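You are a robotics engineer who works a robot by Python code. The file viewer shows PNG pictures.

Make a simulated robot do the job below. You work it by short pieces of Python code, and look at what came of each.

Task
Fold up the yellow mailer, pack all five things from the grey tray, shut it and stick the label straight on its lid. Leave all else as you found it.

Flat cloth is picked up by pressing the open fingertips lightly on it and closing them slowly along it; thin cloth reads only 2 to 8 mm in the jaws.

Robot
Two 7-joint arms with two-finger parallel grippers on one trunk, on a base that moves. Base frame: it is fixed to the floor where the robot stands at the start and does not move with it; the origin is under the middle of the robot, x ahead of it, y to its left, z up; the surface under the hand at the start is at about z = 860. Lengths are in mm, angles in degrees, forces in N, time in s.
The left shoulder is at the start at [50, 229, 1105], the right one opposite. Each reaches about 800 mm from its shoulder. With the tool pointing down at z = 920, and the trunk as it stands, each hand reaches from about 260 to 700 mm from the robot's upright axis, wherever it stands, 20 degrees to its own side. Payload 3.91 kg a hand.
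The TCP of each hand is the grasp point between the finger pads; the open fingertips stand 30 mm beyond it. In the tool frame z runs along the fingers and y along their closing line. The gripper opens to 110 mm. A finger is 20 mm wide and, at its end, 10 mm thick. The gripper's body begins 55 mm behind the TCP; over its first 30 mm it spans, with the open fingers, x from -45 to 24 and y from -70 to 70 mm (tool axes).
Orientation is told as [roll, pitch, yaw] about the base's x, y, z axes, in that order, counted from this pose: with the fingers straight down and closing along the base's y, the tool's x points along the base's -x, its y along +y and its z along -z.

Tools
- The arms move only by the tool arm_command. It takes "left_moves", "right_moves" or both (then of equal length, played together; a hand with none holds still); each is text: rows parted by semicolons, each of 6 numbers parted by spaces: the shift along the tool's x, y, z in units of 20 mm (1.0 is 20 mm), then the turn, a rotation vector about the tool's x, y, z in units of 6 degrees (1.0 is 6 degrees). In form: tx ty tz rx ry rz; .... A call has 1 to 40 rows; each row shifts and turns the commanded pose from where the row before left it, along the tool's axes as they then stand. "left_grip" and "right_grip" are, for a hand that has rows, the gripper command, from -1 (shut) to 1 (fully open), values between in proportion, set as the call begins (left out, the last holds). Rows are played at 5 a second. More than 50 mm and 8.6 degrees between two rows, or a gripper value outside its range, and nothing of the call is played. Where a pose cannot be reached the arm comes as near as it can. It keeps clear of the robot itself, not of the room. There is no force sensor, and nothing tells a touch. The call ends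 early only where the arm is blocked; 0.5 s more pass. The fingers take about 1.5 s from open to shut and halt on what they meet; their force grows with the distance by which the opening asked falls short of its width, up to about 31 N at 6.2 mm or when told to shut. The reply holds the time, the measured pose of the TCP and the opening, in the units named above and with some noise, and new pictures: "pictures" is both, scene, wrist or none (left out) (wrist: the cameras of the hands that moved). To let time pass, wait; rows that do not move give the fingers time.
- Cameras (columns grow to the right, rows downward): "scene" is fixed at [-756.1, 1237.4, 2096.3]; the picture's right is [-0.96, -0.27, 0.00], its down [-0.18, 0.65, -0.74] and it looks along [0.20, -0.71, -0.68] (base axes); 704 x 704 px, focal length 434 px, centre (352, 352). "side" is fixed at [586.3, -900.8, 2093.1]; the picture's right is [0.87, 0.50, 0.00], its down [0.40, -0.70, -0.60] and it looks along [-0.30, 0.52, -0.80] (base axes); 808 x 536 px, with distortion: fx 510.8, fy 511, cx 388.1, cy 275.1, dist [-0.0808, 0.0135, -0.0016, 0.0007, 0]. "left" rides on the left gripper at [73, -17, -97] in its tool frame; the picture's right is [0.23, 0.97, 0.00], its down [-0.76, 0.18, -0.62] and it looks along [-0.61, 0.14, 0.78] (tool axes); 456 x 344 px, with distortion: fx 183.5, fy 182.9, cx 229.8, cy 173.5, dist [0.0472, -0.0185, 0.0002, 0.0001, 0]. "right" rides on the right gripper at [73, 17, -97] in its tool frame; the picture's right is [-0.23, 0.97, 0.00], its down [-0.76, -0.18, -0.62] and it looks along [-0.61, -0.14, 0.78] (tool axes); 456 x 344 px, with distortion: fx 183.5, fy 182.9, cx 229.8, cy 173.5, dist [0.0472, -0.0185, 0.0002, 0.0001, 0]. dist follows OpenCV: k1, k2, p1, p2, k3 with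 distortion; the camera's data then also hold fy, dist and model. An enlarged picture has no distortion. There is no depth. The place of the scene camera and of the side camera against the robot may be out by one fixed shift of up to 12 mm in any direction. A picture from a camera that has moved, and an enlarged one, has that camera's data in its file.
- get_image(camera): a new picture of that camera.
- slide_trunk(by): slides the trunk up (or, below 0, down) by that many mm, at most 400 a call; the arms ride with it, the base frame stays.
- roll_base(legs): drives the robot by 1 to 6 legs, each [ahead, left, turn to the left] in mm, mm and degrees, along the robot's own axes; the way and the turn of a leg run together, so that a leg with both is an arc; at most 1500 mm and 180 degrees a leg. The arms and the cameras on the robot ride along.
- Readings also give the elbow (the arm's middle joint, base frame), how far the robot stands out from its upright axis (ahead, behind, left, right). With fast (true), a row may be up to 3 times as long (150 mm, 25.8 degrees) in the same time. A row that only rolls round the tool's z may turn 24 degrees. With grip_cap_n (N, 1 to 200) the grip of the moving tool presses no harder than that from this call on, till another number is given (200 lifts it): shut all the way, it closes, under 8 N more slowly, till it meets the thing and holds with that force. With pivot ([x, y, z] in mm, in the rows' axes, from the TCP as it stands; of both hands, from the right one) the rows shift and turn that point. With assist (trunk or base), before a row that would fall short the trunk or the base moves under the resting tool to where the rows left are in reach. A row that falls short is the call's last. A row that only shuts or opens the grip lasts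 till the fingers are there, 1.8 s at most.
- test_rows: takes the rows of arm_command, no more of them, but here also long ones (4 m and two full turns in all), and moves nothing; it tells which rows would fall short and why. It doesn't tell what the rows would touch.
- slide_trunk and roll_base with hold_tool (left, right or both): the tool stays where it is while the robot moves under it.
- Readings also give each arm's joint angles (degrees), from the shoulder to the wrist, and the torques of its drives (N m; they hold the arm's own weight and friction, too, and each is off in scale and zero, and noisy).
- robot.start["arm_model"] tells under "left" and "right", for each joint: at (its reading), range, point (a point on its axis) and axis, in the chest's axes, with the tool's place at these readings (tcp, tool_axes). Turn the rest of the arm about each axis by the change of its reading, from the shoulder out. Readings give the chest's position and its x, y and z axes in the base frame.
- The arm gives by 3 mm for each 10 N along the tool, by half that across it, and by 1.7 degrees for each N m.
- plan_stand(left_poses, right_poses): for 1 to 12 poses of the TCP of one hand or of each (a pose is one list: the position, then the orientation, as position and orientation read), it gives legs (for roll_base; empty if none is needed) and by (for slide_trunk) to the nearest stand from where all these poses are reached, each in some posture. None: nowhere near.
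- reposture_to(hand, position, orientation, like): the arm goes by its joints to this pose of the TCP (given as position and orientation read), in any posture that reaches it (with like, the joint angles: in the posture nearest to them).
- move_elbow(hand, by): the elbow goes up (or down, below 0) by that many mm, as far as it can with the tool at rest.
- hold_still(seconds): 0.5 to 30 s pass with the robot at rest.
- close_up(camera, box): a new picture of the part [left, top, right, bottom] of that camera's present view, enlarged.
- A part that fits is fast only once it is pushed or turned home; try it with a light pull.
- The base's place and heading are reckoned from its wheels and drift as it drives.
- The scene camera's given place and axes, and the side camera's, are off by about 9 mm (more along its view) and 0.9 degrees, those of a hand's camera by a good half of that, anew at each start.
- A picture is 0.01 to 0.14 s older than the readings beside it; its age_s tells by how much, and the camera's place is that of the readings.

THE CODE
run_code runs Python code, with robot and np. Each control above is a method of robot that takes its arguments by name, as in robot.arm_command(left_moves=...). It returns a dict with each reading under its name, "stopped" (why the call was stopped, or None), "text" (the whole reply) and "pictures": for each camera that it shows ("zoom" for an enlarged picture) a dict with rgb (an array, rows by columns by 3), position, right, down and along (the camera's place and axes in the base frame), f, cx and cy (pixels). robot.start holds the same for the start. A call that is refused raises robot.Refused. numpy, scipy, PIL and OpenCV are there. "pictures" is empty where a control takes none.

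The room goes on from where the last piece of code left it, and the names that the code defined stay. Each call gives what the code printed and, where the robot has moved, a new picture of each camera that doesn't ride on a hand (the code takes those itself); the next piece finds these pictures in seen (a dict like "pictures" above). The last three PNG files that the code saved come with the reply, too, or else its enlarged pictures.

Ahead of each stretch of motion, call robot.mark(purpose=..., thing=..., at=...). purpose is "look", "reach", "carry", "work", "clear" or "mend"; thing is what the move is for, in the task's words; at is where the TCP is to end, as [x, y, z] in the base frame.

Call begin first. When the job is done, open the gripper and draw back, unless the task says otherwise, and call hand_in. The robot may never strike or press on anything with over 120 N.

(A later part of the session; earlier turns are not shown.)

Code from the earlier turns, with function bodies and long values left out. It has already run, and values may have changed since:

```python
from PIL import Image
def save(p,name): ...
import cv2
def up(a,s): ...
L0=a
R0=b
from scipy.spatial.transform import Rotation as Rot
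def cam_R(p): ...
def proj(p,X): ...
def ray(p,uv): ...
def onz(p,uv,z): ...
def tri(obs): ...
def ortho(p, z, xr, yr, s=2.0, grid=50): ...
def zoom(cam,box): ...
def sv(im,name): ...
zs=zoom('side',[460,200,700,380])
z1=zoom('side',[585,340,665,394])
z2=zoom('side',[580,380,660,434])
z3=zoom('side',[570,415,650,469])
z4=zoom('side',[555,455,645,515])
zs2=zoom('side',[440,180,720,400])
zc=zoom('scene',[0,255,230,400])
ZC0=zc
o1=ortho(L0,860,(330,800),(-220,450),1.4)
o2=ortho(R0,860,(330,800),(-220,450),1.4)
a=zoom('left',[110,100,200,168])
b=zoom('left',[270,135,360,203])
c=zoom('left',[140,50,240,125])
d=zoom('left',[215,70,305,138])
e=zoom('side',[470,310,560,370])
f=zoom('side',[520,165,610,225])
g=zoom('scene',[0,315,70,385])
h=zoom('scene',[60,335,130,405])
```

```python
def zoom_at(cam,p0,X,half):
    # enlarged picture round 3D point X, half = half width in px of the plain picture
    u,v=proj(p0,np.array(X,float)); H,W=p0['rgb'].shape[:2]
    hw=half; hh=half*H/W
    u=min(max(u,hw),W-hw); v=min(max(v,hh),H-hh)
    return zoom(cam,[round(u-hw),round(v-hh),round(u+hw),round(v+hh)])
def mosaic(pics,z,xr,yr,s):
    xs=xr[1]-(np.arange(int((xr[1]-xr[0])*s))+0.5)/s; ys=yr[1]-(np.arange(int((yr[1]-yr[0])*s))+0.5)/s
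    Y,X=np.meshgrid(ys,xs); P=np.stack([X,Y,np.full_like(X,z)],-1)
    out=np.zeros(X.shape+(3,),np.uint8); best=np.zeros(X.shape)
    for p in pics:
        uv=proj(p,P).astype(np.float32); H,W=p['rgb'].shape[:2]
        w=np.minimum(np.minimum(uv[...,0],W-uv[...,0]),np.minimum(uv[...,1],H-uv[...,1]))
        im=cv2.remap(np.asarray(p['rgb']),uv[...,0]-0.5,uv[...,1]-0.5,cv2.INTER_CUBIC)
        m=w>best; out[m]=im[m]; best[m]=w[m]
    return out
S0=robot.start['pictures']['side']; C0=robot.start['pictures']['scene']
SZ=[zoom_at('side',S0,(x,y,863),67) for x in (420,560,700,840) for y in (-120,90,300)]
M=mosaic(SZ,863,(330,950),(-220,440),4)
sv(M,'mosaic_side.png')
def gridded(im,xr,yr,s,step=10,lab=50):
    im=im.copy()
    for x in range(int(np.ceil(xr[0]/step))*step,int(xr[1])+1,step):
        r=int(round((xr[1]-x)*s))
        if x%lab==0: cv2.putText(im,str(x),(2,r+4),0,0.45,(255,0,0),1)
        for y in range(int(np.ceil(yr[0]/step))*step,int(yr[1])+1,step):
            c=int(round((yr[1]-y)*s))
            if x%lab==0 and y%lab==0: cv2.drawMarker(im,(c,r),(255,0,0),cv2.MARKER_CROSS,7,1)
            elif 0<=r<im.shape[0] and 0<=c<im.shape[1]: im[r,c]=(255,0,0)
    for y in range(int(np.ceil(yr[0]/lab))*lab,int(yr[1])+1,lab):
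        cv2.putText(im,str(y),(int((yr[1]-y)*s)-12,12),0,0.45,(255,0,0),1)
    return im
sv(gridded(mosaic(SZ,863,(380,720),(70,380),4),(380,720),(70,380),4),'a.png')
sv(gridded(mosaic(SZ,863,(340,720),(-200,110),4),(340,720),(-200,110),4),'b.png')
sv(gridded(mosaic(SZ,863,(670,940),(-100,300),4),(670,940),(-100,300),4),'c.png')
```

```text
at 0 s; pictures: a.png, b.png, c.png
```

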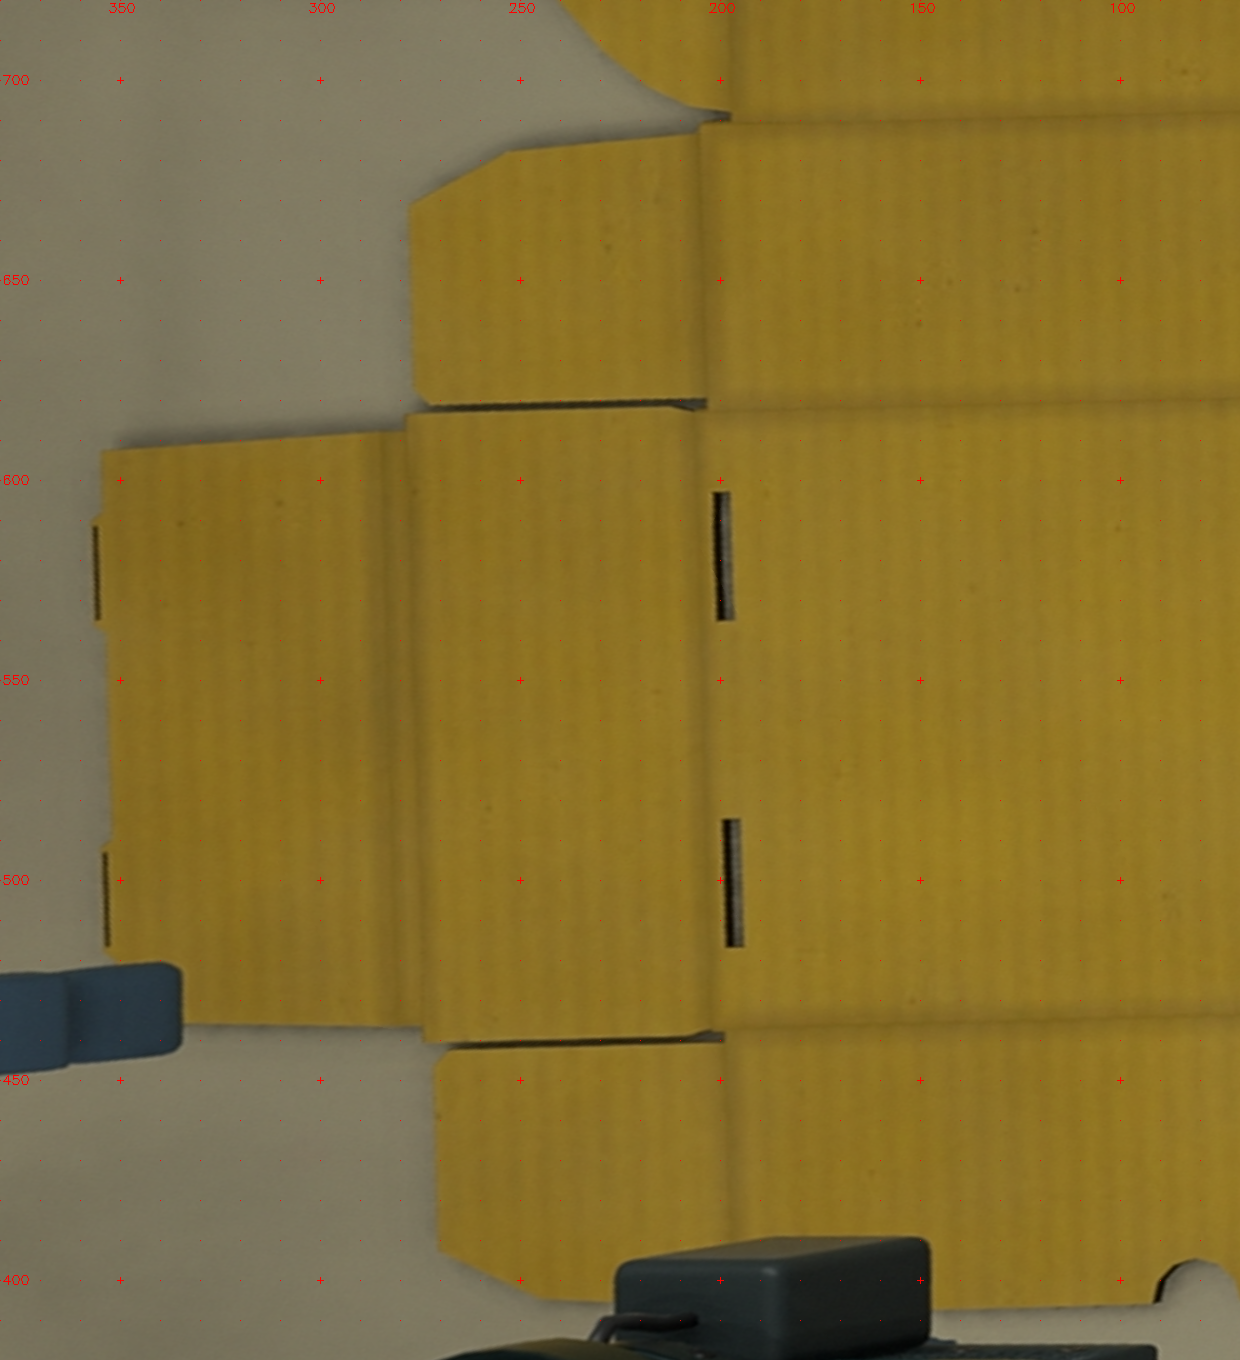

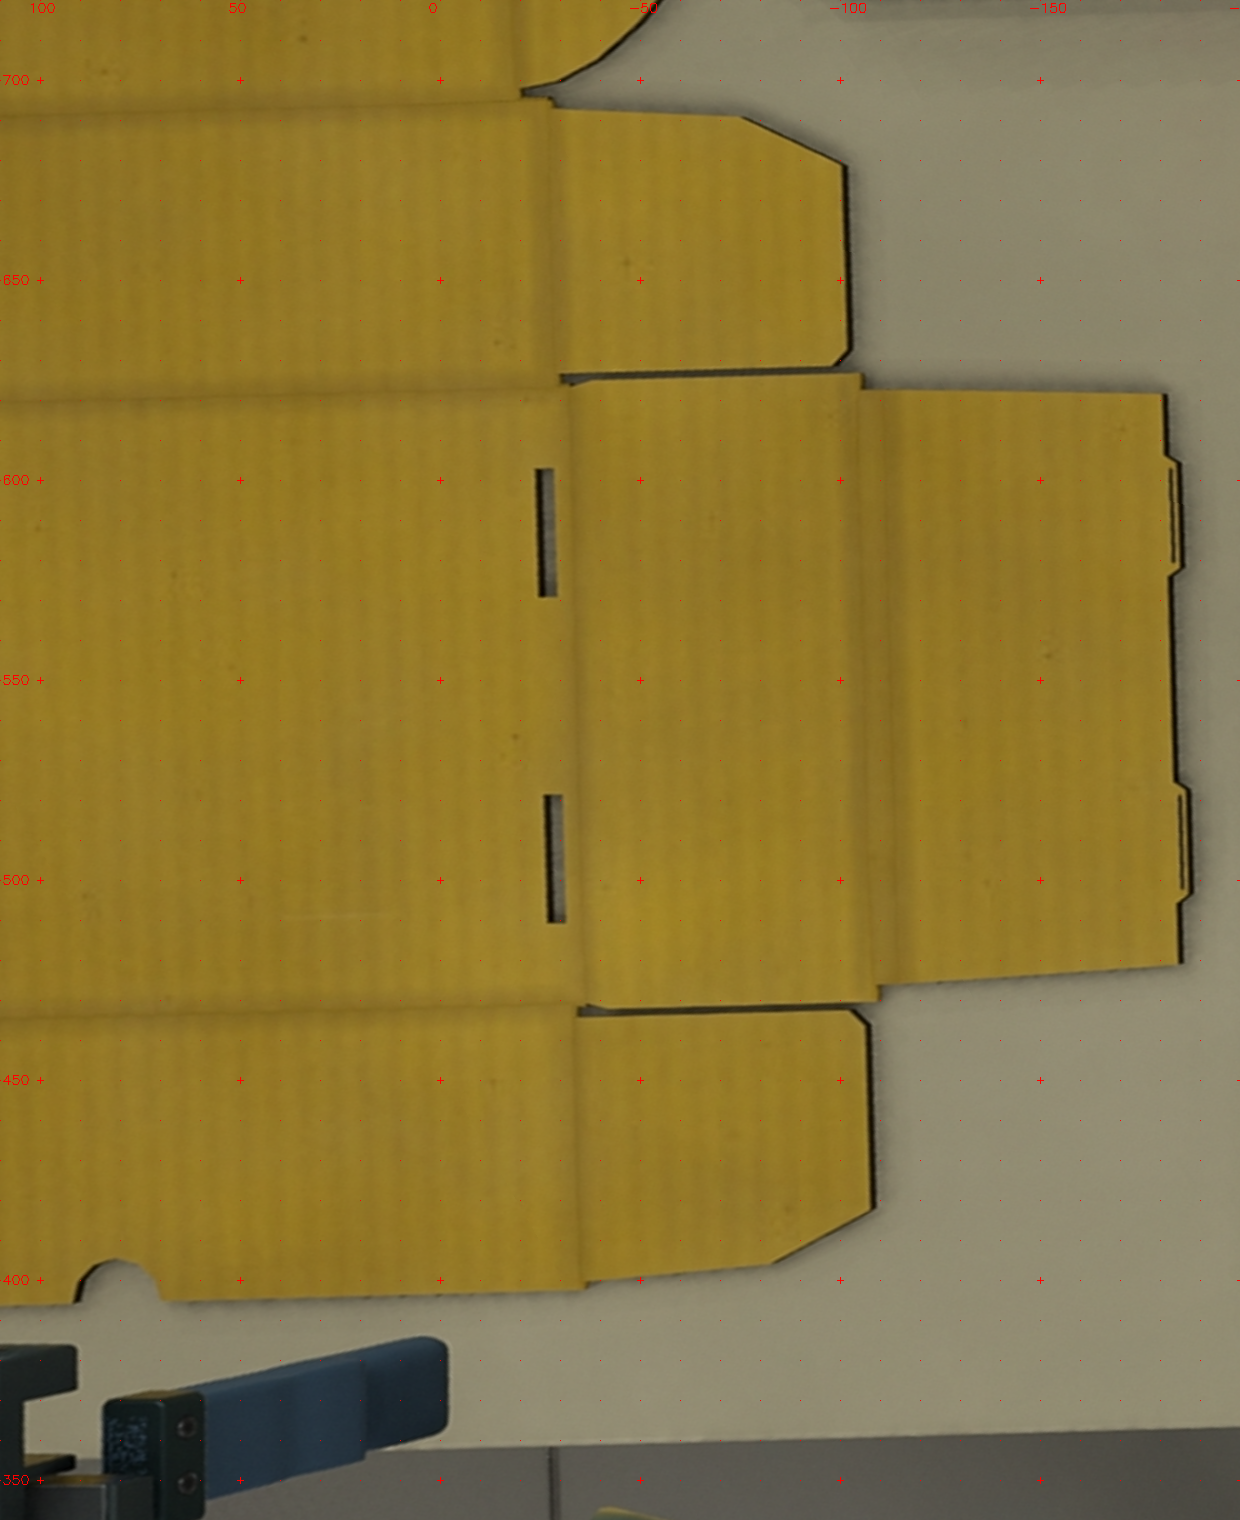

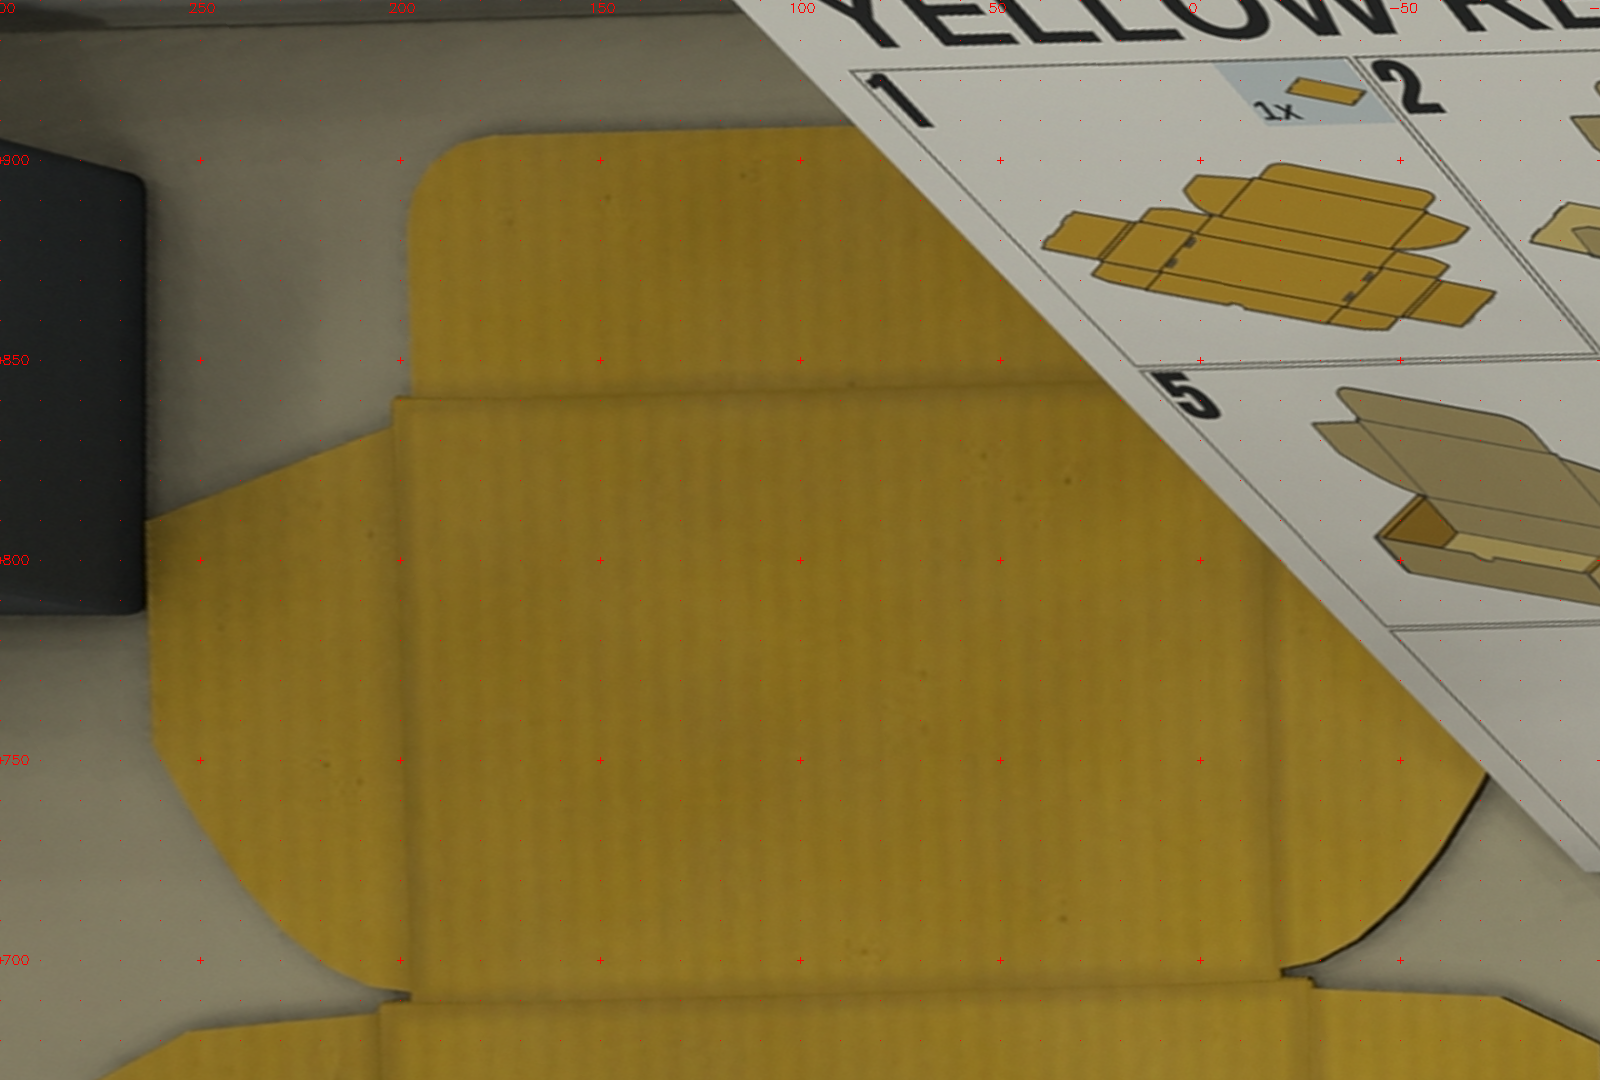

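```python
from scipy.optimize import least_squares
R0m=np.diag([-1.,1.,-1.])
def R_of(o): return Rot.from_euler('xyz',o,degrees=True).as_matrix()@R0m
def o_of(R): return Rot.from_matrix(R@R0m).as_euler('xyz',degrees=True)
def yellow(im):
    f=im.astype(np.float32); y=(f[...,0]-f[...,2]); 
    hi=np.percentile(y,90); return np.clip((y-0.25*hi)/(0.5*hi),0,1).astype(np.float32)
FE={'slLB':(581,199),'slLF':(499,197),'slRB':(587,-26.6),'slRF':(505,-28.6),'inLB':(607,354.5),'inRB':(621.5,-180.5),'inRF':(479.3,-184.5),
    'outLB':(616.5,278.3),'outLF':(459.3,274.3),'outRB':(626.8,-105.3),'outRF':(469.8,-109.3),'bwL':(689,204.8),'bwR':(695.3,-27.3),
    'earLB':(668.5,277.5),'earRB':(678.8,-100.5),'earLF':(407.3,270.3),'earRF':(417.8,-107.8),'notch':(400,81),'lidL':(838,201),'tuckL':(899,190),
    'cLB':(619,205),'cRB':(625,-32),'cLF':(461,201),'cRF':(467,-36)}
HS=20; SS=4
TPL={k:yellow(mosaic(SZ,863,(x-HS,x+HS),(y-HS,y+HS),SS)) for k,(x,y) in FE.items()}
def match(pz,k,guess,z=863,m=16):
    x,y=guess; im=mosaic([pz],z,(x-HS-m,x+HS+m),(y-HS-m,y+HS+m),SS)
    res=cv2.matchTemplate(yellow(im),TPL[k],cv2.TM_CCOEFF_NORMED); _,mx,_,loc=cv2.minMaxLoc(res)
    c,r=loc
    if 0<c<res.shape[1]-1 and 0<r<res.shape[0]-1:
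        c=c+0.5*(res[r,c-1]-res[r,c+1])/(res[r,c-1]-2*res[r,c]+res[r,c+1]); c0=loc[0]
        r=r+0.5*(res[r-1,c0]-res[r+1,c0])/(res[r-1,c0]-2*res[r,c0]+res[r+1,c0])
    return np.array([x+m-r/SS,y+m-c/SS,z]),mx
OBS=[]
for cam,p0,half in (('left',L0,38),('right',R0,38),('scene',C0,30)):
    for k,(x,y) in FE.items():
        u,v=proj(p0,np.array([x,y,863.])); H,W=p0['rgb'].shape[:2]
        if not(12<u<W-12 and 12<v<H-12): continue
        pz=zoom_at(cam,p0,(x,y,863),half)
        X,sc=match(pz,k,(x,y),m=24 if cam=='scene' else 16)
        if sc>0.8:
            OBS.append((cam,k,pz,proj(pz,X),sc)); print(cam,k,np.round(X[:2]-(x,y),1),round(sc,2))
```

```text
left slLF [ 3.3 -4.1] 0.98
left inLB [ 3.  -5.9] 0.99
left outLB [ 2.5 -5.2] 0.99
left outLF [ 3.8 -4.9] 0.99
left bwR [-0.7  0.6] 0.99
left earLB [ 2.1 -5.3] 1.0
left earLF [ 4.2 -5. ] 0.99
left cLB [ 2.1 -3. ] 0.93
left cLF [ 3.6 -3.1] 0.96
right slLB [ 6.  -3.7] 0.99
right slLF [ 6.4 -3.6] 0.99
right slRB [ 6.7 -2.9] 1.0
right slRF [ 6.9 -3.3] 1.0
right inRB [ 6.9 -2.1] 1.0
right inRF [ 7.5 -2.5] 1.0
right outLB [ 5.8 -3.7] 1.0
right outRB [ 6.6 -2.2] 0.99
right outRF [ 7.2 -3.1] 0.99
right bwR [ 5.6 -2.3] 0.99
right earLB [ 5.7 -3.7] 1.0
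right earRB [ 6.3 -2.4] 1.0
right earRF [ 7.5 -3.3] 1.0
right notch [ 7.  -3.6] 1.0
right cRB [ 6.4 -2.2] 0.94
right cLF [ 6.4 -3.2] 0.97
right cRF [ 7.2 -3.1] 0.98
scene inRF [-14.5  24. ] 0.85
scene tuckL [-22.3   8.7] 0.95
code7:8: RuntimeWarning: divide by zero encountered in divide
  hi=np.percentile(y,90); return np.clip((y-0.25*hi)/(0.5*hi),0,1).astype(np.float32)
code7:8: RuntimeWarning: invalid value encountered in divide
  hi=np.percentile(y,90); return np.clip((y-0.25*hi)/(0.5*hi),0,1).astype(np.float32)
at 0 s; pictures: 092_zoom.png, 093_zoom.png, 094_zoom.png
```

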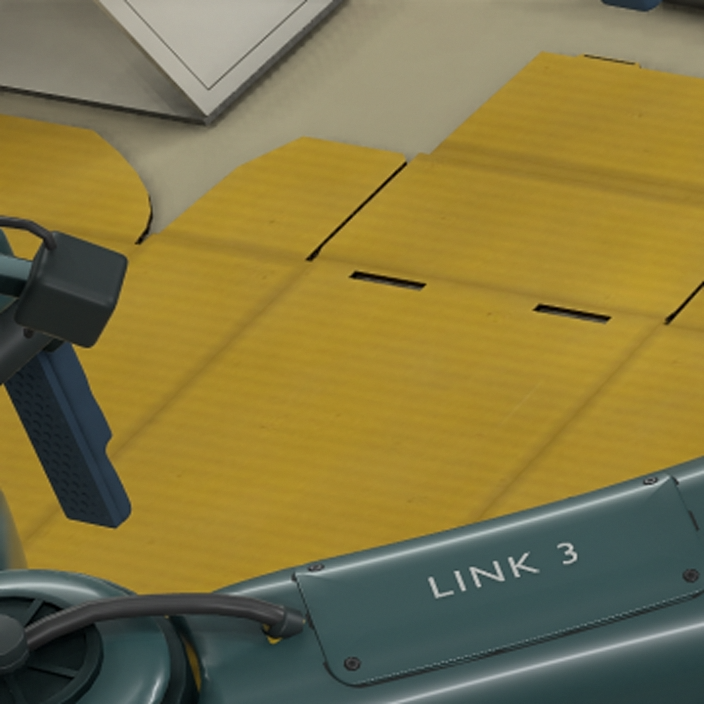

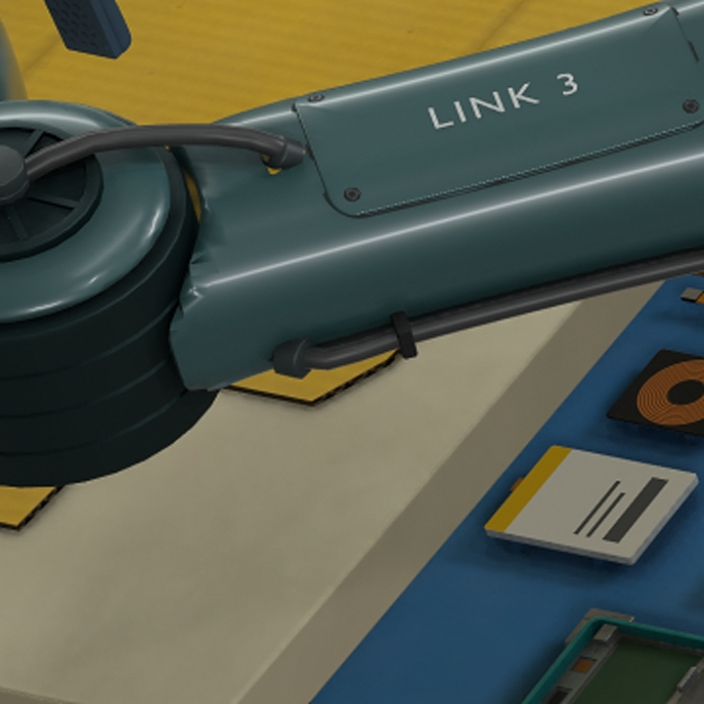

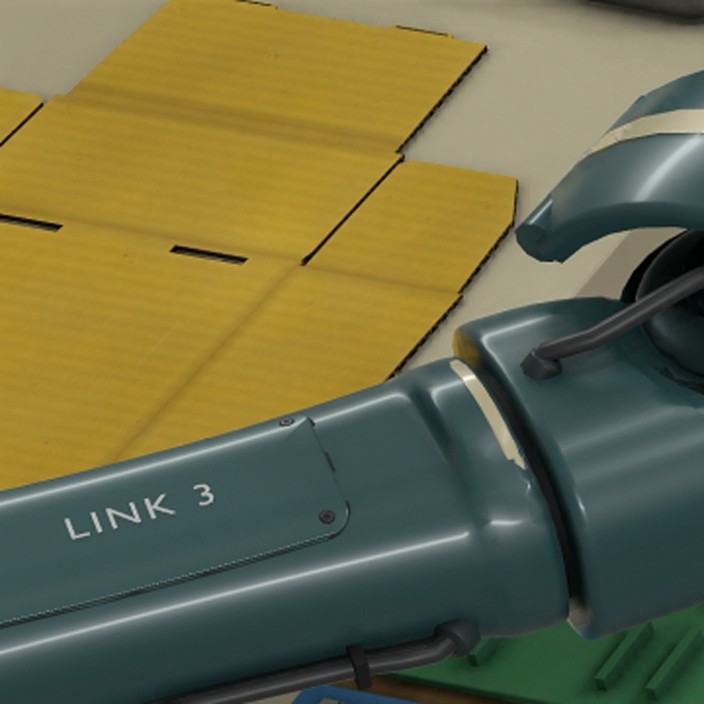

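```python
def read(n=6):
    rs=[robot.get_image(camera='left') for i in range(n)]
    out={}
    for h in ('left','right'):
        P=np.array([r[h+'_position'] for r in rs]); 
        Rm=Rot.from_matrix([R_of(r[h+'_orientation']) for r in rs]).mean().as_matrix()
        out[h]=(P.mean(0),Rm); out[h+'_sd']=P.std(0); out[h+'_w']=np.mean([r[h+'_width'] for r in rs]); out[h+'_q']=np.mean([r[h+'_joint angles'] for r in rs],0)
        out[h+'_tq']=np.mean([r[h+'_joint torques'] for r in rs],0)
    out['r']=rs[-1]
    return out
r=robot.get_image(camera='left'); print(r.keys())
ST0=read(12)
for h in ('left','right'): print(h,ST0[h][0],o_of(ST0[h][1]),ST0[h+'_sd'],ST0[h+'_w'])
for i in range(3):
    p=robot.get_image(camera='left')['pictures']['left']; print(p['position'],p['along'])
# scene features again with offset guess
for k,(x,y) in FE.items():
    g=(x-20,y+20)
    pz=zoom_at('scene',C0,(g[0],g[1],863),30)
    X,sc=match(pz,k,g,m=20)
    if sc>0.85: OBS.append(('scene',k,pz,proj(pz,X),sc)); print(k,np.round(X[:2]-(x,y),1),round(sc,2))
TZ={}
ims=[]
for h,p0 in (('left',L0),('right',R0)):
    P,R=ST0[h]; row=[]
    for sy in (-1,1):
        pz=zoom_at(h,p0,P+R@np.array([0,sy*56,30]),30); TZ[h,sy]=pz
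        im=up(pz['rgb'],2).copy()
        for sx in (-1,1):
            u,v=proj(pz,P+R@np.array([sx*10,sy*55,30]))*2; cv2.drawMarker(im,(int(u),int(v)),(255,0,0),cv2.MARKER_CROSS,11,1)
        row.append(im[:680])
    ims.append(np.hstack(row))
sv(np.vstack(ims),'a.png')
row=[]
for cam,p0 in (('side',S0),('scene',C0)):
  rr=[]
  for h,sy in (('left',-1),('right',-1),('right',1)):
    P,R=ST0[h]; pz=zoom_at(cam,p0,P+R@np.array([0,sy*56,30]),24); TZ[cam,h,sy]=pz
    im=pz['rgb'].copy()
    for sx in (-1,1):
        u,v=proj(pz,P+R@np.array([sx*10,sy*55,30])); cv2.drawMarker(im,(int(u),int(v)),(255,0,0),cv2.MARKER_CROSS,11,1)
    rr.append(im[:530,:700] if cam=='side' else im[:700,:700])
  row.append(np.hstack(rr))
sv(row[0],'b.png'); sv(row[1],'c.png')
```

```text
dict_keys(['stopped', 'text', 'taken', 'pictures'])
Traceback (most recent call last):
  File "code8", line 13, in <module>
    ST0=read(12)
  File "code8", line 6, in read
    P=np.array([r[h+'_position'] for r in rs]);
                ~^^^^^^^^^^^^^^^
KeyError: 'left_position'
at 0 s; pictures: none, as the robot has not moved
```

```python
r=robot.get_image(camera='left'); print(r['text'],r['taken'])
for i in range(4):
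    p=robot.get_image(camera='left')['pictures']['left']; print(p['position'],p['along'],p['right'])
for i in range(3):
    p=zoom('left',[100,100,200,175]); print('z',p['position'],p['along'],p['right'])
ST0={h:(np.array(robot.start[h+'_position']),R_of(robot.start[h+'_orientation'])) for h in('left','right')}
for h in ('left','right'):
    p=robot.start['pictures'][h]; P,R=ST0[h]
    print(h,R.T@(p['position']-P),(cam_R(p)@R).round(4))
for k,(x,y) in FE.items():
    g=(x-20,y+20)
    pz=zoom_at('scene',C0,(g[0],g[1],863),30)
    X,sc=match(pz,k,g,m=20)
    if sc>0.85: OBS.append(('scene',k,pz,proj(pz,X),sc)); print(k,np.round(X[:2]-(x,y),1),round(sc,2))
TZ={}
ims=[]
for h,p0 in (('left',L0),('right',R0)):
    P,R=ST0[h]; row=[]
    for sy in (-1,1):
        pz=zoom_at(h,p0,P+R@np.array([0,sy*56,30]),30); TZ[h,sy]=pz
        im=up(pz['rgb'],2).copy()
        for sx in (-1,1):
            u,v=proj(pz,P+R@np.array([sx*10,sy*55,30]))*2; cv2.drawMarker(im,(int(u),int(v)),(255,0,0),cv2.MARKER_CROSS,11,1)
        row.append(im[:660,:900])
    ims.append(np.hstack(row))
sv(np.vstack(ims),'a.png')
row=[]
for cam,p0 in (('side',S0),('scene',C0)):
  rr=[]
  for h,sy in (('left',-1),('right',-1),('right',1)):
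    P,R=ST0[h]; pz=zoom_at(cam,p0,P+R@np.array([0,sy*56,30]),30); TZ[cam,h,sy]=pz
    im=pz['rgb'].copy()
    for sx in (-1,1):
        u,v=proj(pz,P+R@np.array([sx*10,sy*55,30])); cv2.drawMarker(im,(int(u),int(v)),(255,0,0),cv2.MARKER_CROSS,11,1)
    rr.append(im[:530,:600] if cam=='side' else im[:700,:600])
  row.append(np.hstack(rr))
sv(row[0],'b.png'); sv(row[1],'c.png')
```

```text
taken 
[ 409.3  262.4 1098.2] [ 0.6066  0.1417 -0.7823] [-2.278e-01  9.737e-01 -4.000e-04]
[ 409.3  262.4 1098.2] [ 0.6066  0.1417 -0.7823] [-2.278e-01  9.737e-01 -4.000e-04]
[ 409.3  262.4 1098.2] [ 0.6066  0.1417 -0.7823] [-2.278e-01  9.737e-01 -4.000e-04]
[ 409.3  262.4 1098.2] [ 0.6066  0.1417 -0.7823] [-2.278e-01  9.737e-01 -4.000e-04]
z [ 409.3  262.4 1098.2] [ 0.6066  0.1417 -0.7823] [-2.278e-01  9.737e-01 -4.000e-04]
z [ 409.3  262.4 1098.2] [ 0.6066  0.1417 -0.7823] [-2.278e-01  9.737e-01 -4.000e-04]
z [ 409.3  262.4 1098.2] [ 0.6066  0.1417 -0.7823] [-2.278e-01  9.737e-01 -4.000e-04]
left [ 73.23235162 -18.47221363 -96.8       ] [[ 2.261e-01  9.741e-01  4.000e-04]
 [-7.620e-01  1.771e-01 -6.229e-01]
 [-6.068e-01  1.406e-01  7.823e-01]]
right [ 74.  17. -99.] [[-2.254e-01  9.743e-01  3.000e-04]
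 [-7.624e-01 -1.761e-01 -6.227e-01]
 [-6.067e-01 -1.406e-01  7.824e-01]]
inRF [-15.2  27.3] 0.92
earLB [-11.8  35.4] 0.93
tuckL [-22.3   8.7] 0.95
at 0 s; pictures: a.png, b.png, c.png
```

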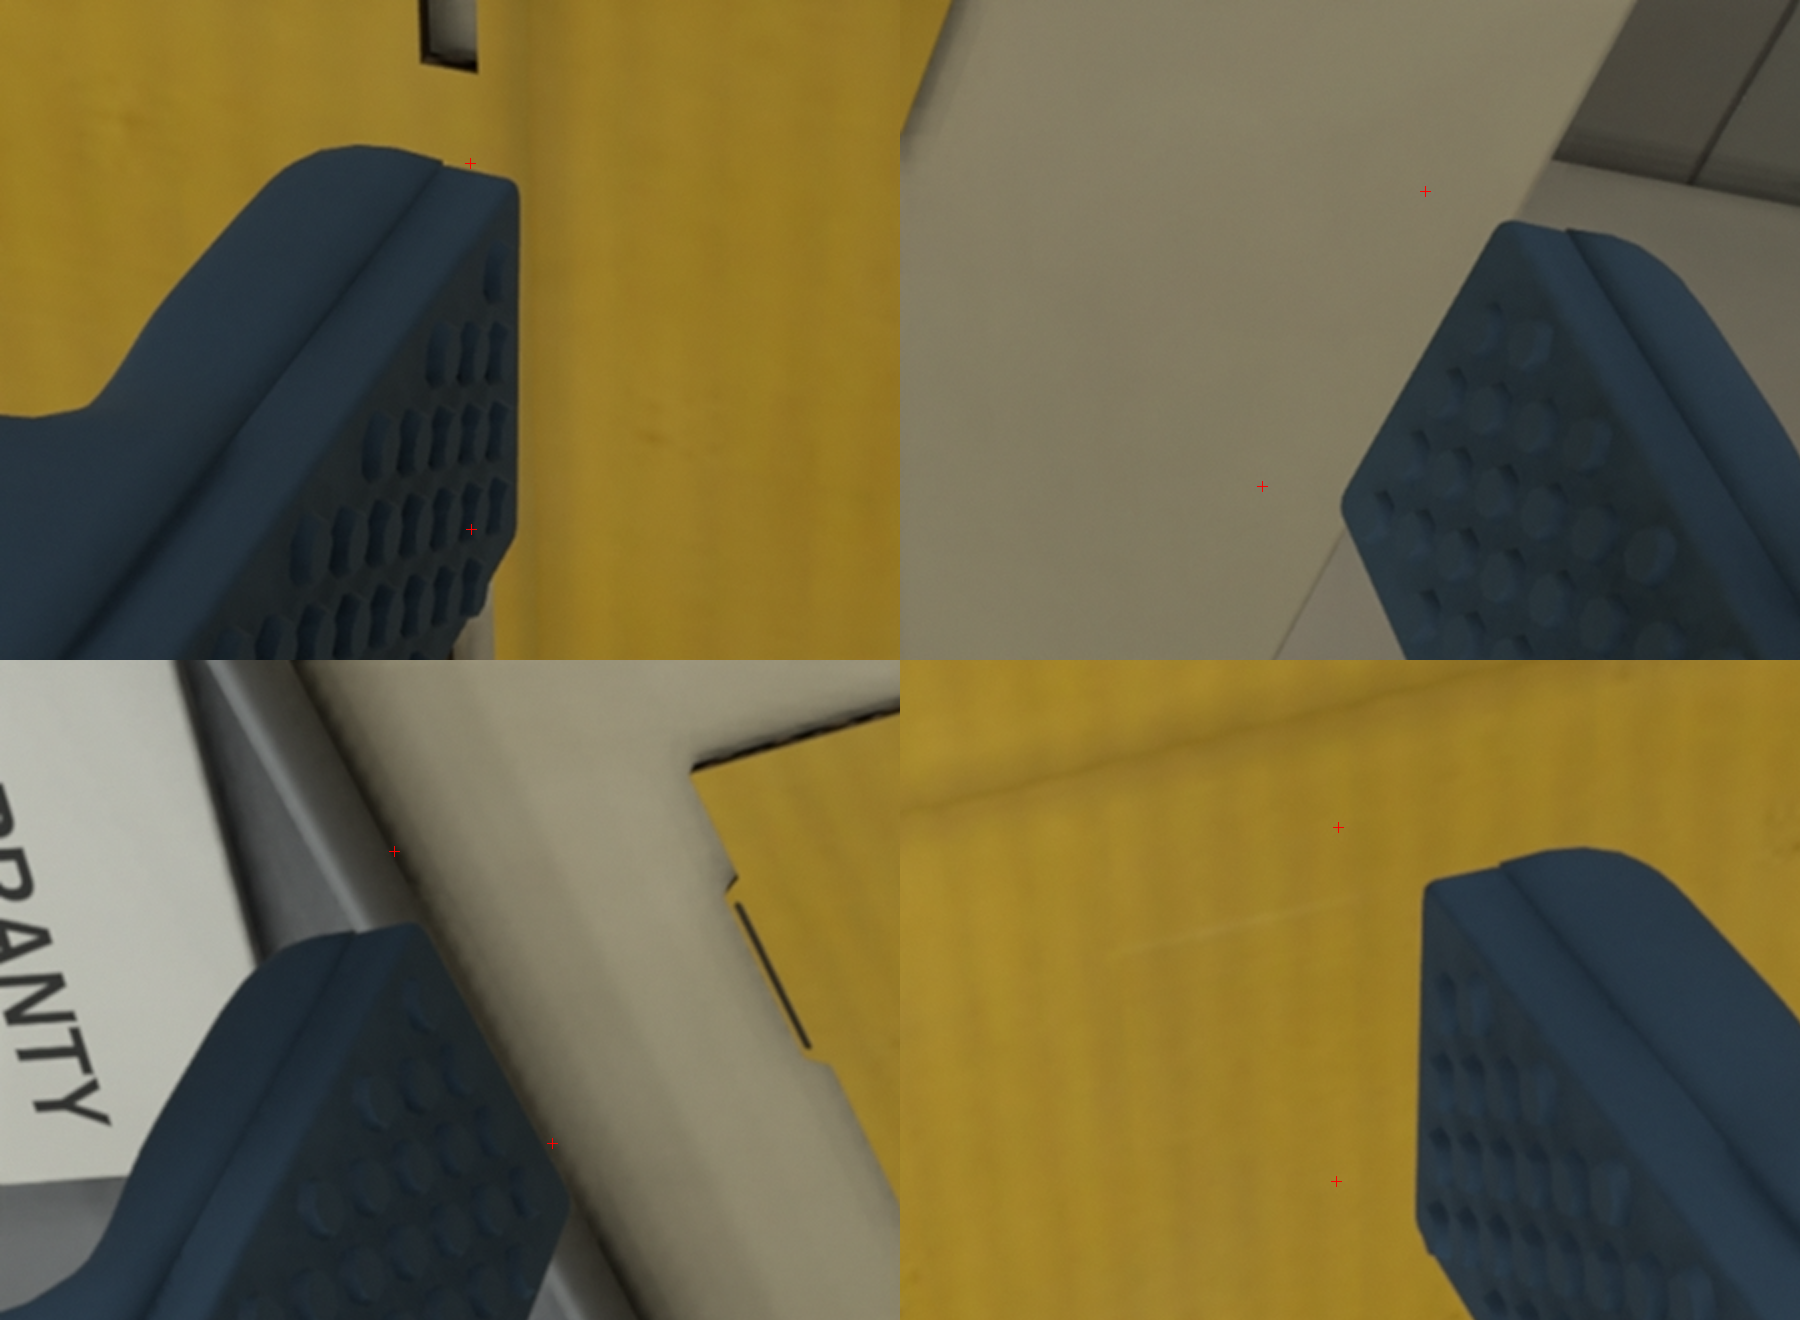

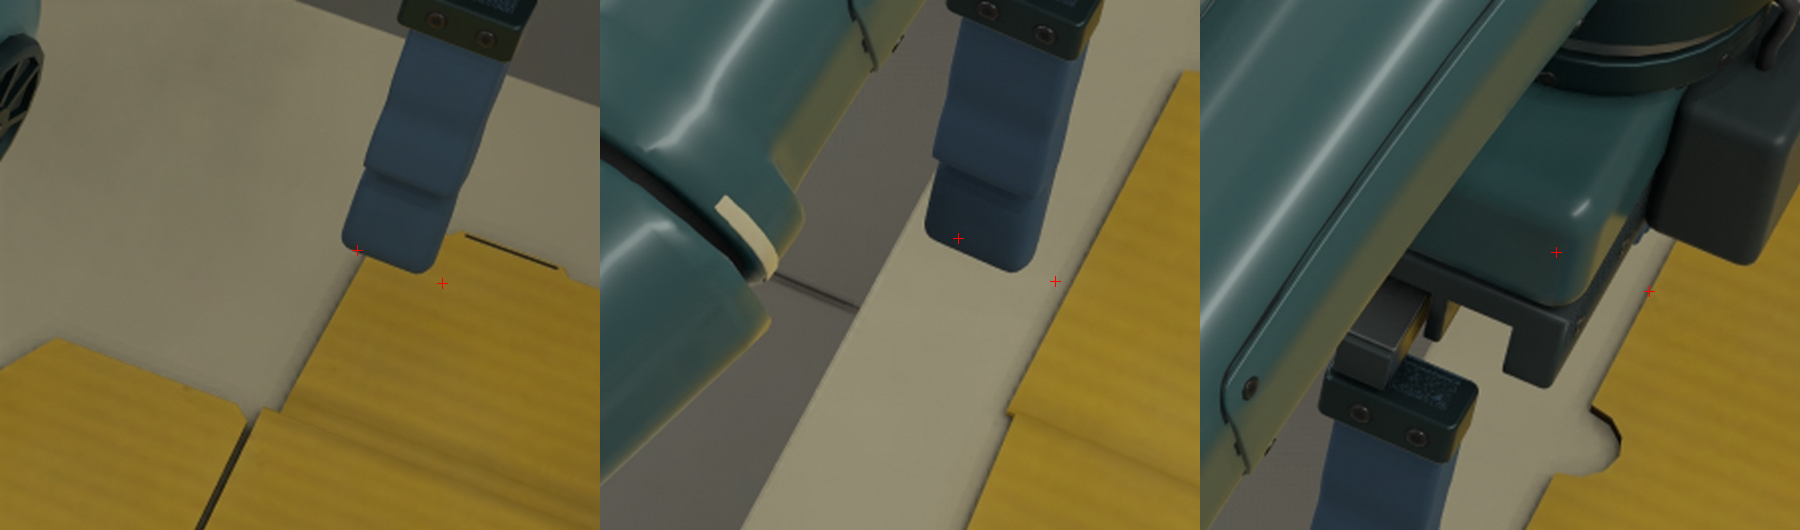

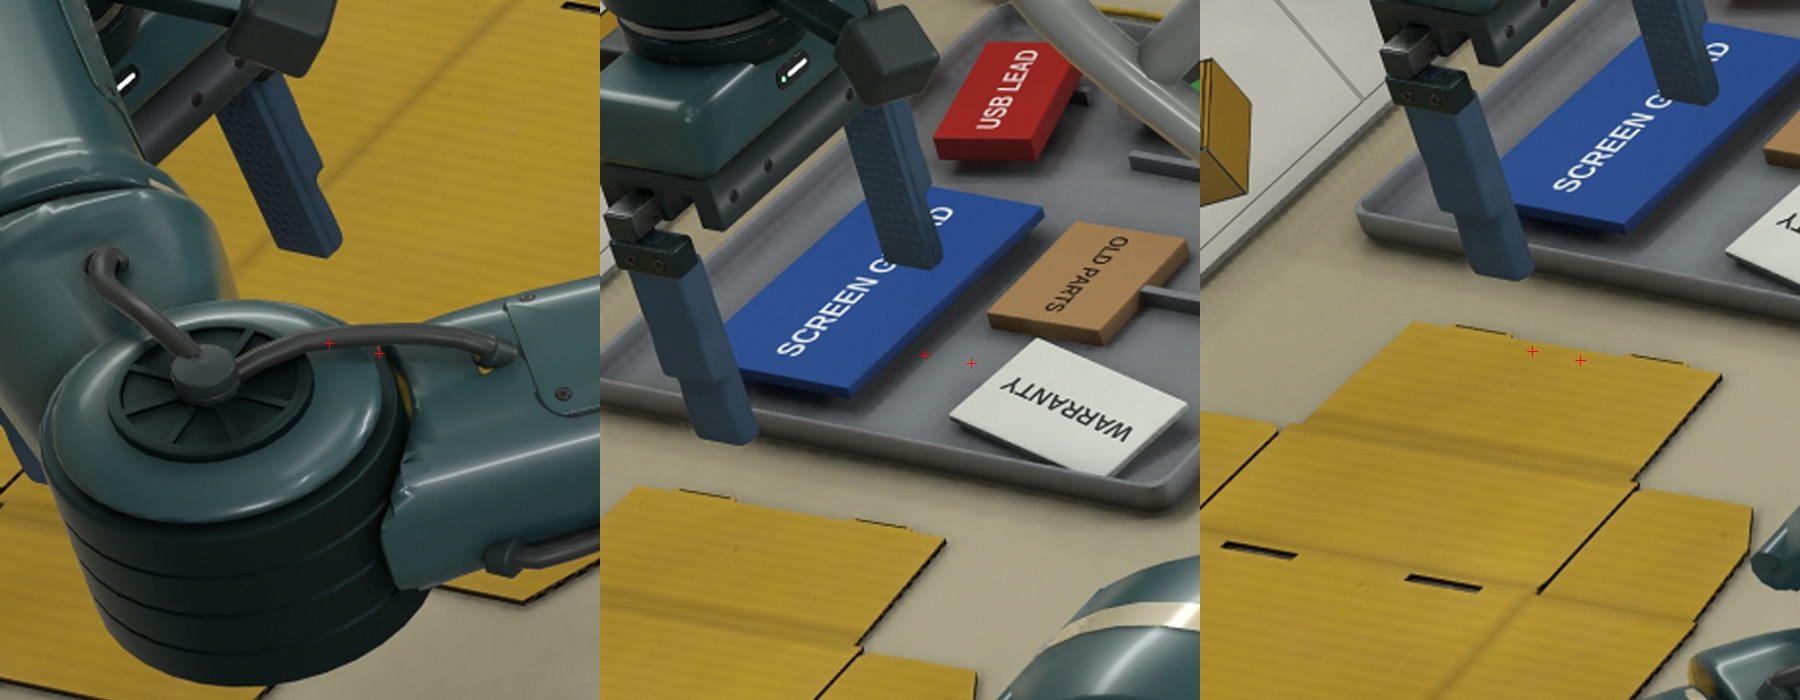

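```python
OBS=[o for o in OBS if o[0]!='scene' and not(o[0]=='left' and o[1] in('cLB','cLF'))]
for k,(x,y) in FE.items():
    g=(x+15,y-50)
    pz=zoom_at('scene',C0,(g[0],g[1],863),30)
    X,sc=match(pz,k,g,m=24)
    if sc>0.93: OBS.append(('scene',k,pz,proj(pz,X),sc)); print(k,np.round(X[:2]-(x,y),1),round(sc,2))
TIPO=[('left','left',TZ['left',-1],(10,-55,30),(260,91)),('left','left',TZ['left',-1],(-10,-55,30),(258.5,270)),
('left','left',TZ['left',1],(10,55,30),(302.5,109)),('left','left',TZ['left',1],(-10,55,30),(219,252.5)),
('right','right',TZ['right',-1],(10,-55,30),(209.5,130.5)),('right','right',TZ['right',-1],(-10,-55,30),(286,273.5)),
('right','right',TZ['right',1],(10,55,30),(262,111.5)),('right','right',TZ['right',1],(-10,55,30),(258,284)),
('side','left',TZ['side','left',-1],(10,-64,29),(340,243)),('side','left',TZ['side','left',-1],(-10,-64,29),(428,277)),
('side','right',TZ['side','right',-1],(10,-64,29),(322,233)),('side','right',TZ['side','right',-1],(-10,-64,29),(424,276)),
('scene','left',TZ['scene','left',-1],(-10,-55,30),(276,249)),('scene','left',TZ['scene','left',-1],(10,-55,30),(329,258)),
('scene','right',TZ['scene','right',-1],(-10,-55,30),(286,262)),('scene','right',TZ['scene','right',-1],(10,-55,30),(331,270)),
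('scene','right',TZ['scene','right',1],(-10,64,29),(273,274)),('scene','right',TZ['scene','right',1],(10,64,29),(322,282))]
def corr(p,c):
    q=dict(p); R=cam_R(p); q['position']=np.asarray(p['position'],float)+R.T@c[:3]
    R2=Rot.from_rotvec(np.radians(c[3:6])).as_matrix()@R
    q['right'],q['down'],q['along']=R2; return q
CAMS=['left','right','side','scene']; KEYS=list(FE)
MOUNT={'left':np.array([73,-17,-97.]),'right':np.array([73,17,-97.])}
def unpack(v):
    C={c:v[6*i:6*i+6] for i,c in enumerate(CAMS)}; z=v[24]; dP={'left':v[25:28],'right':v[28:31]}
    F={k:np.array([v[31+2*i],v[32+2*i],z]) for i,k in enumerate(KEYS)}; return C,z,dP,F
def resid(v):
    C,z,dP,F=unpack(v); r=[]
    def ang(p,X,uv,sig): return (proj(p,X)-uv)/p['f']*np.linalg.norm(X-p['position'])/sig
    def cc(cam,p):
        q=corr(p,C[cam])
        if cam in MOUNT:
            P,R=ST0[cam]; q['position']=q['position']-np.asarray(p['position'])+P+dP[cam]+R@MOUNT[cam]
        return q
    for cam,k,pz,uv,sc in OBS: r+=list(ang(cc(cam,pz),F[k],uv,0.3 if cam!='scene' else 0.5))
    for k in KEYS: r+=list(ang(cc('side',S0),F[k],proj(S0,np.array(FE[k]+(863,))),0.3))
    for cam,h,pz,t,uv in TIPO:
        P,R=ST0[h]; r+=list(ang(cc(cam,pz),P+dP[h]+R@np.array(t),np.array(uv),0.25 if cam in MOUNT else 0.8))
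    for c in CAMS: r+=list(C[c][:3]/(3 if c in MOUNT else 9))+list(C[c][3:]/(0.35 if c in MOUNT else 0.6))
    r+=list(dP['left']/0.7)+list(dP['right']/0.7)+[(z-863)/5]
    return np.array(r)
v0=np.concatenate([np.zeros(24),[863],np.zeros(6),np.array([FE[k] for k in KEYS]).ravel()])
sol=least_squares(resid,v0,loss='soft_l1'); CC,ZT,dP,F0=unpack(sol.x)
np.set_printoptions(precision=2,suppress=True,linewidth=160)
print(CC,ZT,dP,np.sqrt(np.mean(sol.fun**2)),np.abs(sol.fun).max())
cov=np.linalg.inv(sol.jac.T@sol.jac); print('sd',np.sqrt(np.diag(cov))[:35])
for k in KEYS: print(k,F0[k])
```

```text
outLB [  8.9 -64.2] 1.0
{'left': array([-3.33, -1.6 ,  1.9 , -0.08,  0.43,  0.16]), 'right': array([-2.27, -3.61,  1.54,  0.17,  0.2 , -0.21]), 'side': array([ 6.7 ,  3.52, 19.03,  0.09,  0.01, -0.14]), 'scene': array([257.4 ,  -5.32,  11.51,   2.42,   6.53,  -1.71])} 862.518600194356 {'left': array([ 0.57, -1.09, -0.18]), 'right': array([-0.54,  1.38,  0.26])} 3.969433971451511 29.98512557590069
sd [ 0.32  0.51  0.35  0.16  0.11  0.11  0.31  0.36  0.37  0.11  0.11  0.1   3.29  2.92  6.27  0.11  0.11  0.11 45.2   9.07 14.36  0.33  1.21  0.48  1.13  0.86
  1.48  0.61  0.83  1.61  0.63  1.22  1.46  0.98  1.43]
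slLB [583.8  189.91 862.52]
slLF [503.17 188.29 862.52]
slRB [589.35 -31.83 862.52]
slRF [508.59 -33.7  862.52]
inLB [609.69 342.61 862.52]
inRB [ 623.08 -183.19  862.52]
inRF [ 483.03 -186.75  862.52]
outLB [618.84 267.78 862.52]
outLF [464.19 264.48 862.52]
outRB [ 628.39 -109.14  862.52]
outRF [ 473.76 -112.92  862.52]
bwL [690.16 195.5  862.52]
bwR [695.9  -32.52 862.52]
earLB [670.14 266.87 862.52]
earRB [ 679.61 -104.68  862.52]
earLF [413.06 260.59 862.52]
earRF [ 422.64 -111.36  862.52]
notch [405.54  74.32 862.52]
lidL [836.81 191.42 862.52]
tuckL [896.83 180.47 862.52]
cLB [621.26 195.85 862.52]
cRB [626.73 -36.84 862.52]
cLF [465.61 192.54 862.52]
cRF [471.21 -40.73 862.52]
at 0 s; pictures: 171_zoom.png, 172_zoom.png, 173_zoom.png
```

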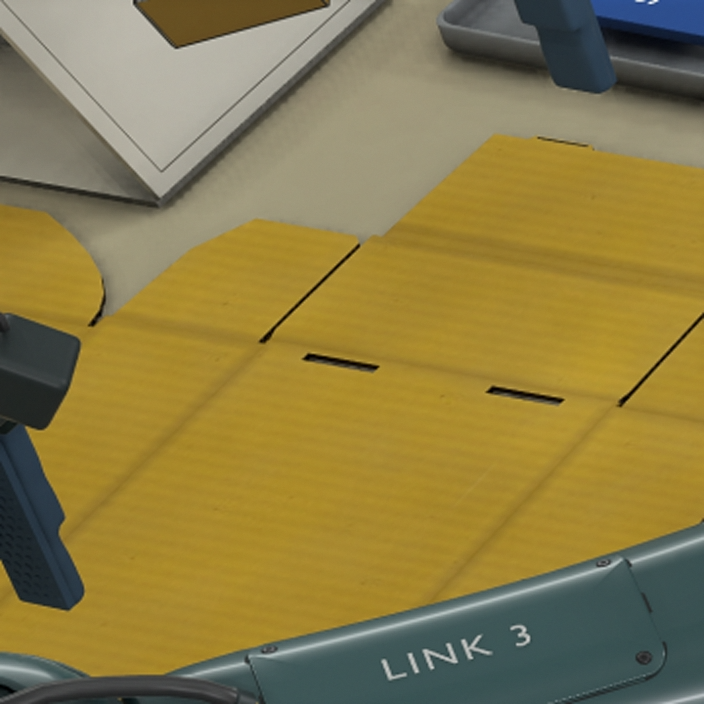

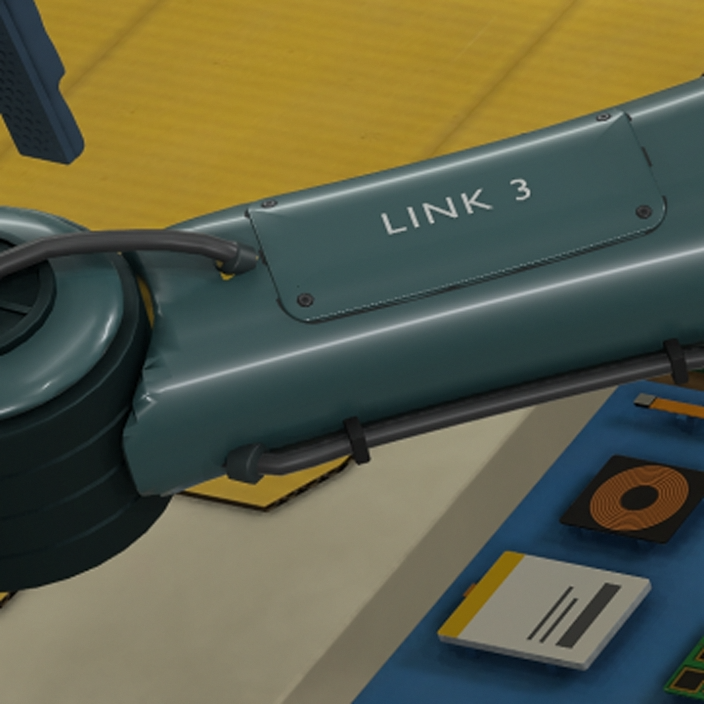

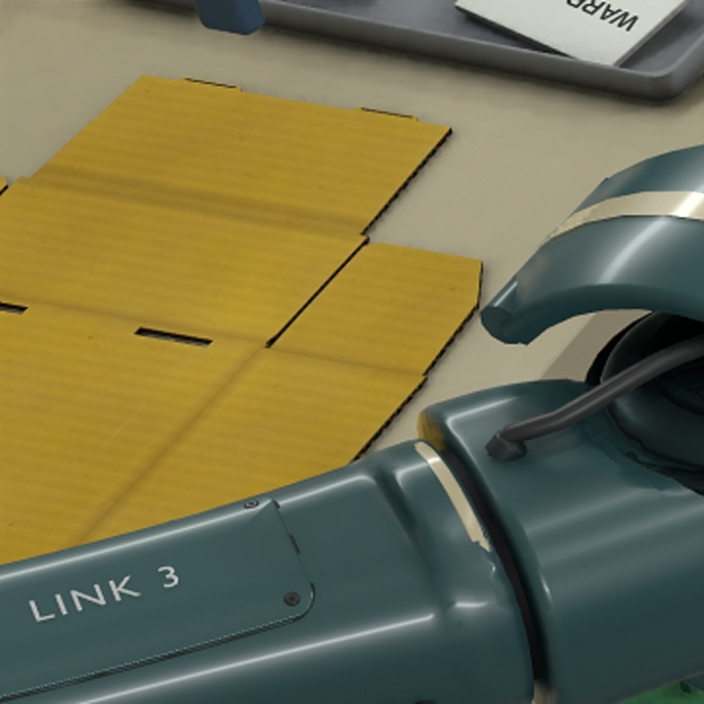

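```python
OBS=[o for o in OBS if o[0]!='scene']
sol=least_squares(resid,v0,loss='soft_l1'); CC,ZT,dP,F0=unpack(sol.x)
print(CC,ZT,np.abs(sol.fun).max())
for k in KEYS:
    x,y,_=F0[k]
    pz=zoom_at('scene',corr(C0,CC['scene']),F0[k],40)
    pc=corr(pz,CC['scene'])
    X,sc=match(pc,k,(x,y),m=16)
    if sc>0.9: OBS.append(('scene',k,pz,proj(pc,X),sc)); print(k,np.round(X[:2]-(x,y),1),round(sc,2))
sol=least_squares(resid,sol.x,loss='soft_l1'); CC,ZT,dP,F0=unpack(sol.x)
print(CC,ZT,dP,np.sqrt(np.mean(sol.fun**2)),np.abs(sol.fun).max())
cov=np.linalg.inv(sol.jac.T@sol.jac); print('sd',np.sqrt(np.diag(cov))[:35])
for k in KEYS: print(k,F0[k])
sv(np.hstack([ortho(corr(ZC0,CC['scene']),ZT,(330,950),(-220,450),1.3),ortho(corr(zs2,CC['side']),ZT,(330,950),(-220,450),1.3)]),'a.png')
```

```text
{'left': array([-3.59, -1.86,  1.96,  0.03,  0.32,  0.21]), 'right': array([-2.37, -3.8 ,  1.49,  0.25,  0.16, -0.2 ]), 'side': array([ 5.81,  1.78, 15.03,  0.18,  0.01, -0.09]), 'scene': array([ 1.06, -0.61, 11.42,  0.74, -0.28,  0.56])} 862.0609258881457 1.9649696573103368
slRB [-1.5  2.5] 0.99
slRF [-1.5  2.1] 0.99
inLB [-0.7  1.8] 1.0
inRB [-1.8  3. ] 0.99
inRF [-1.8  2.2] 1.0
outRB [-1.9  3. ] 0.99
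outRF [-1.7  1.9] 0.99
earLB [-1.  2.] 1.0
earRB [-1.8  3.1] 1.0
earRF [-1.6  1.6] 1.0
lidL [-1.9  3.2] 0.99
tuckL [-1.7  2.9] 1.0
cRB [-1.8  3.5] 0.97
cRF [-1.7  2.2] 0.98
{'left': array([-3.65, -1.96,  1.96,  0.07,  0.29,  0.22]), 'right': array([-2.37, -3.86,  1.46,  0.27,  0.16, -0.18]), 'side': array([ 6.3 ,  1.32, 14.06,  0.21,  0.03, -0.08]), 'scene': array([-1.77,  7.65, 15.54,  0.52, -0.31,  0.44])} 862.0720890084826 {'left': array([ 0.38, -1.21, -0.05]), 'right': array([-0.42,  1.04,  0.18])} 0.5711559605350802 2.044342769509698
sd [0.29 0.47 0.33 0.14 0.09 0.09 0.29 0.33 0.35 0.09 0.09 0.09 2.81 2.65 5.12 0.1  0.1  0.1  4.88 3.3  6.19 0.08 0.1  0.09 0.95 0.71 1.43 0.57 0.72 1.34 0.58
 1.02 1.4  0.83 1.36]
slLB [584.57 190.19 862.07]
slLF [503.66 188.35 862.07]
slRB [590.39 -32.   862.07]
slRF [509.31 -34.01 862.07]
inLB [610.44 343.27 862.07]
inRB [ 624.39 -183.74  862.07]
inRF [ 483.8  -187.46  862.07]
outLB [619.71 268.34 862.07]
outLF [464.49 264.56 862.07]
outRB [ 629.63 -109.46  862.07]
outRF [ 474.43 -113.47  862.07]
bwL [691.29 196.02 862.07]
bwR [697.33 -32.54 862.07]
earLB [671.16 267.49 862.07]
earRB [ 681.07 -104.95  862.07]
earLF [413.24 260.53 862.07]
earRF [ 423.16 -111.95  862.07]
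notch [405.89  74.05 862.07]
lidL [838.45 192.3  862.07]
tuckL [898.72 181.31 862.07]
cLB [622.15 196.23 862.07]
cRB [627.95 -36.88 862.07]
cLF [466.01 192.54 862.07]
cRF [471.81 -41.08 862.07]
at 0 s; pictures: a.png
```

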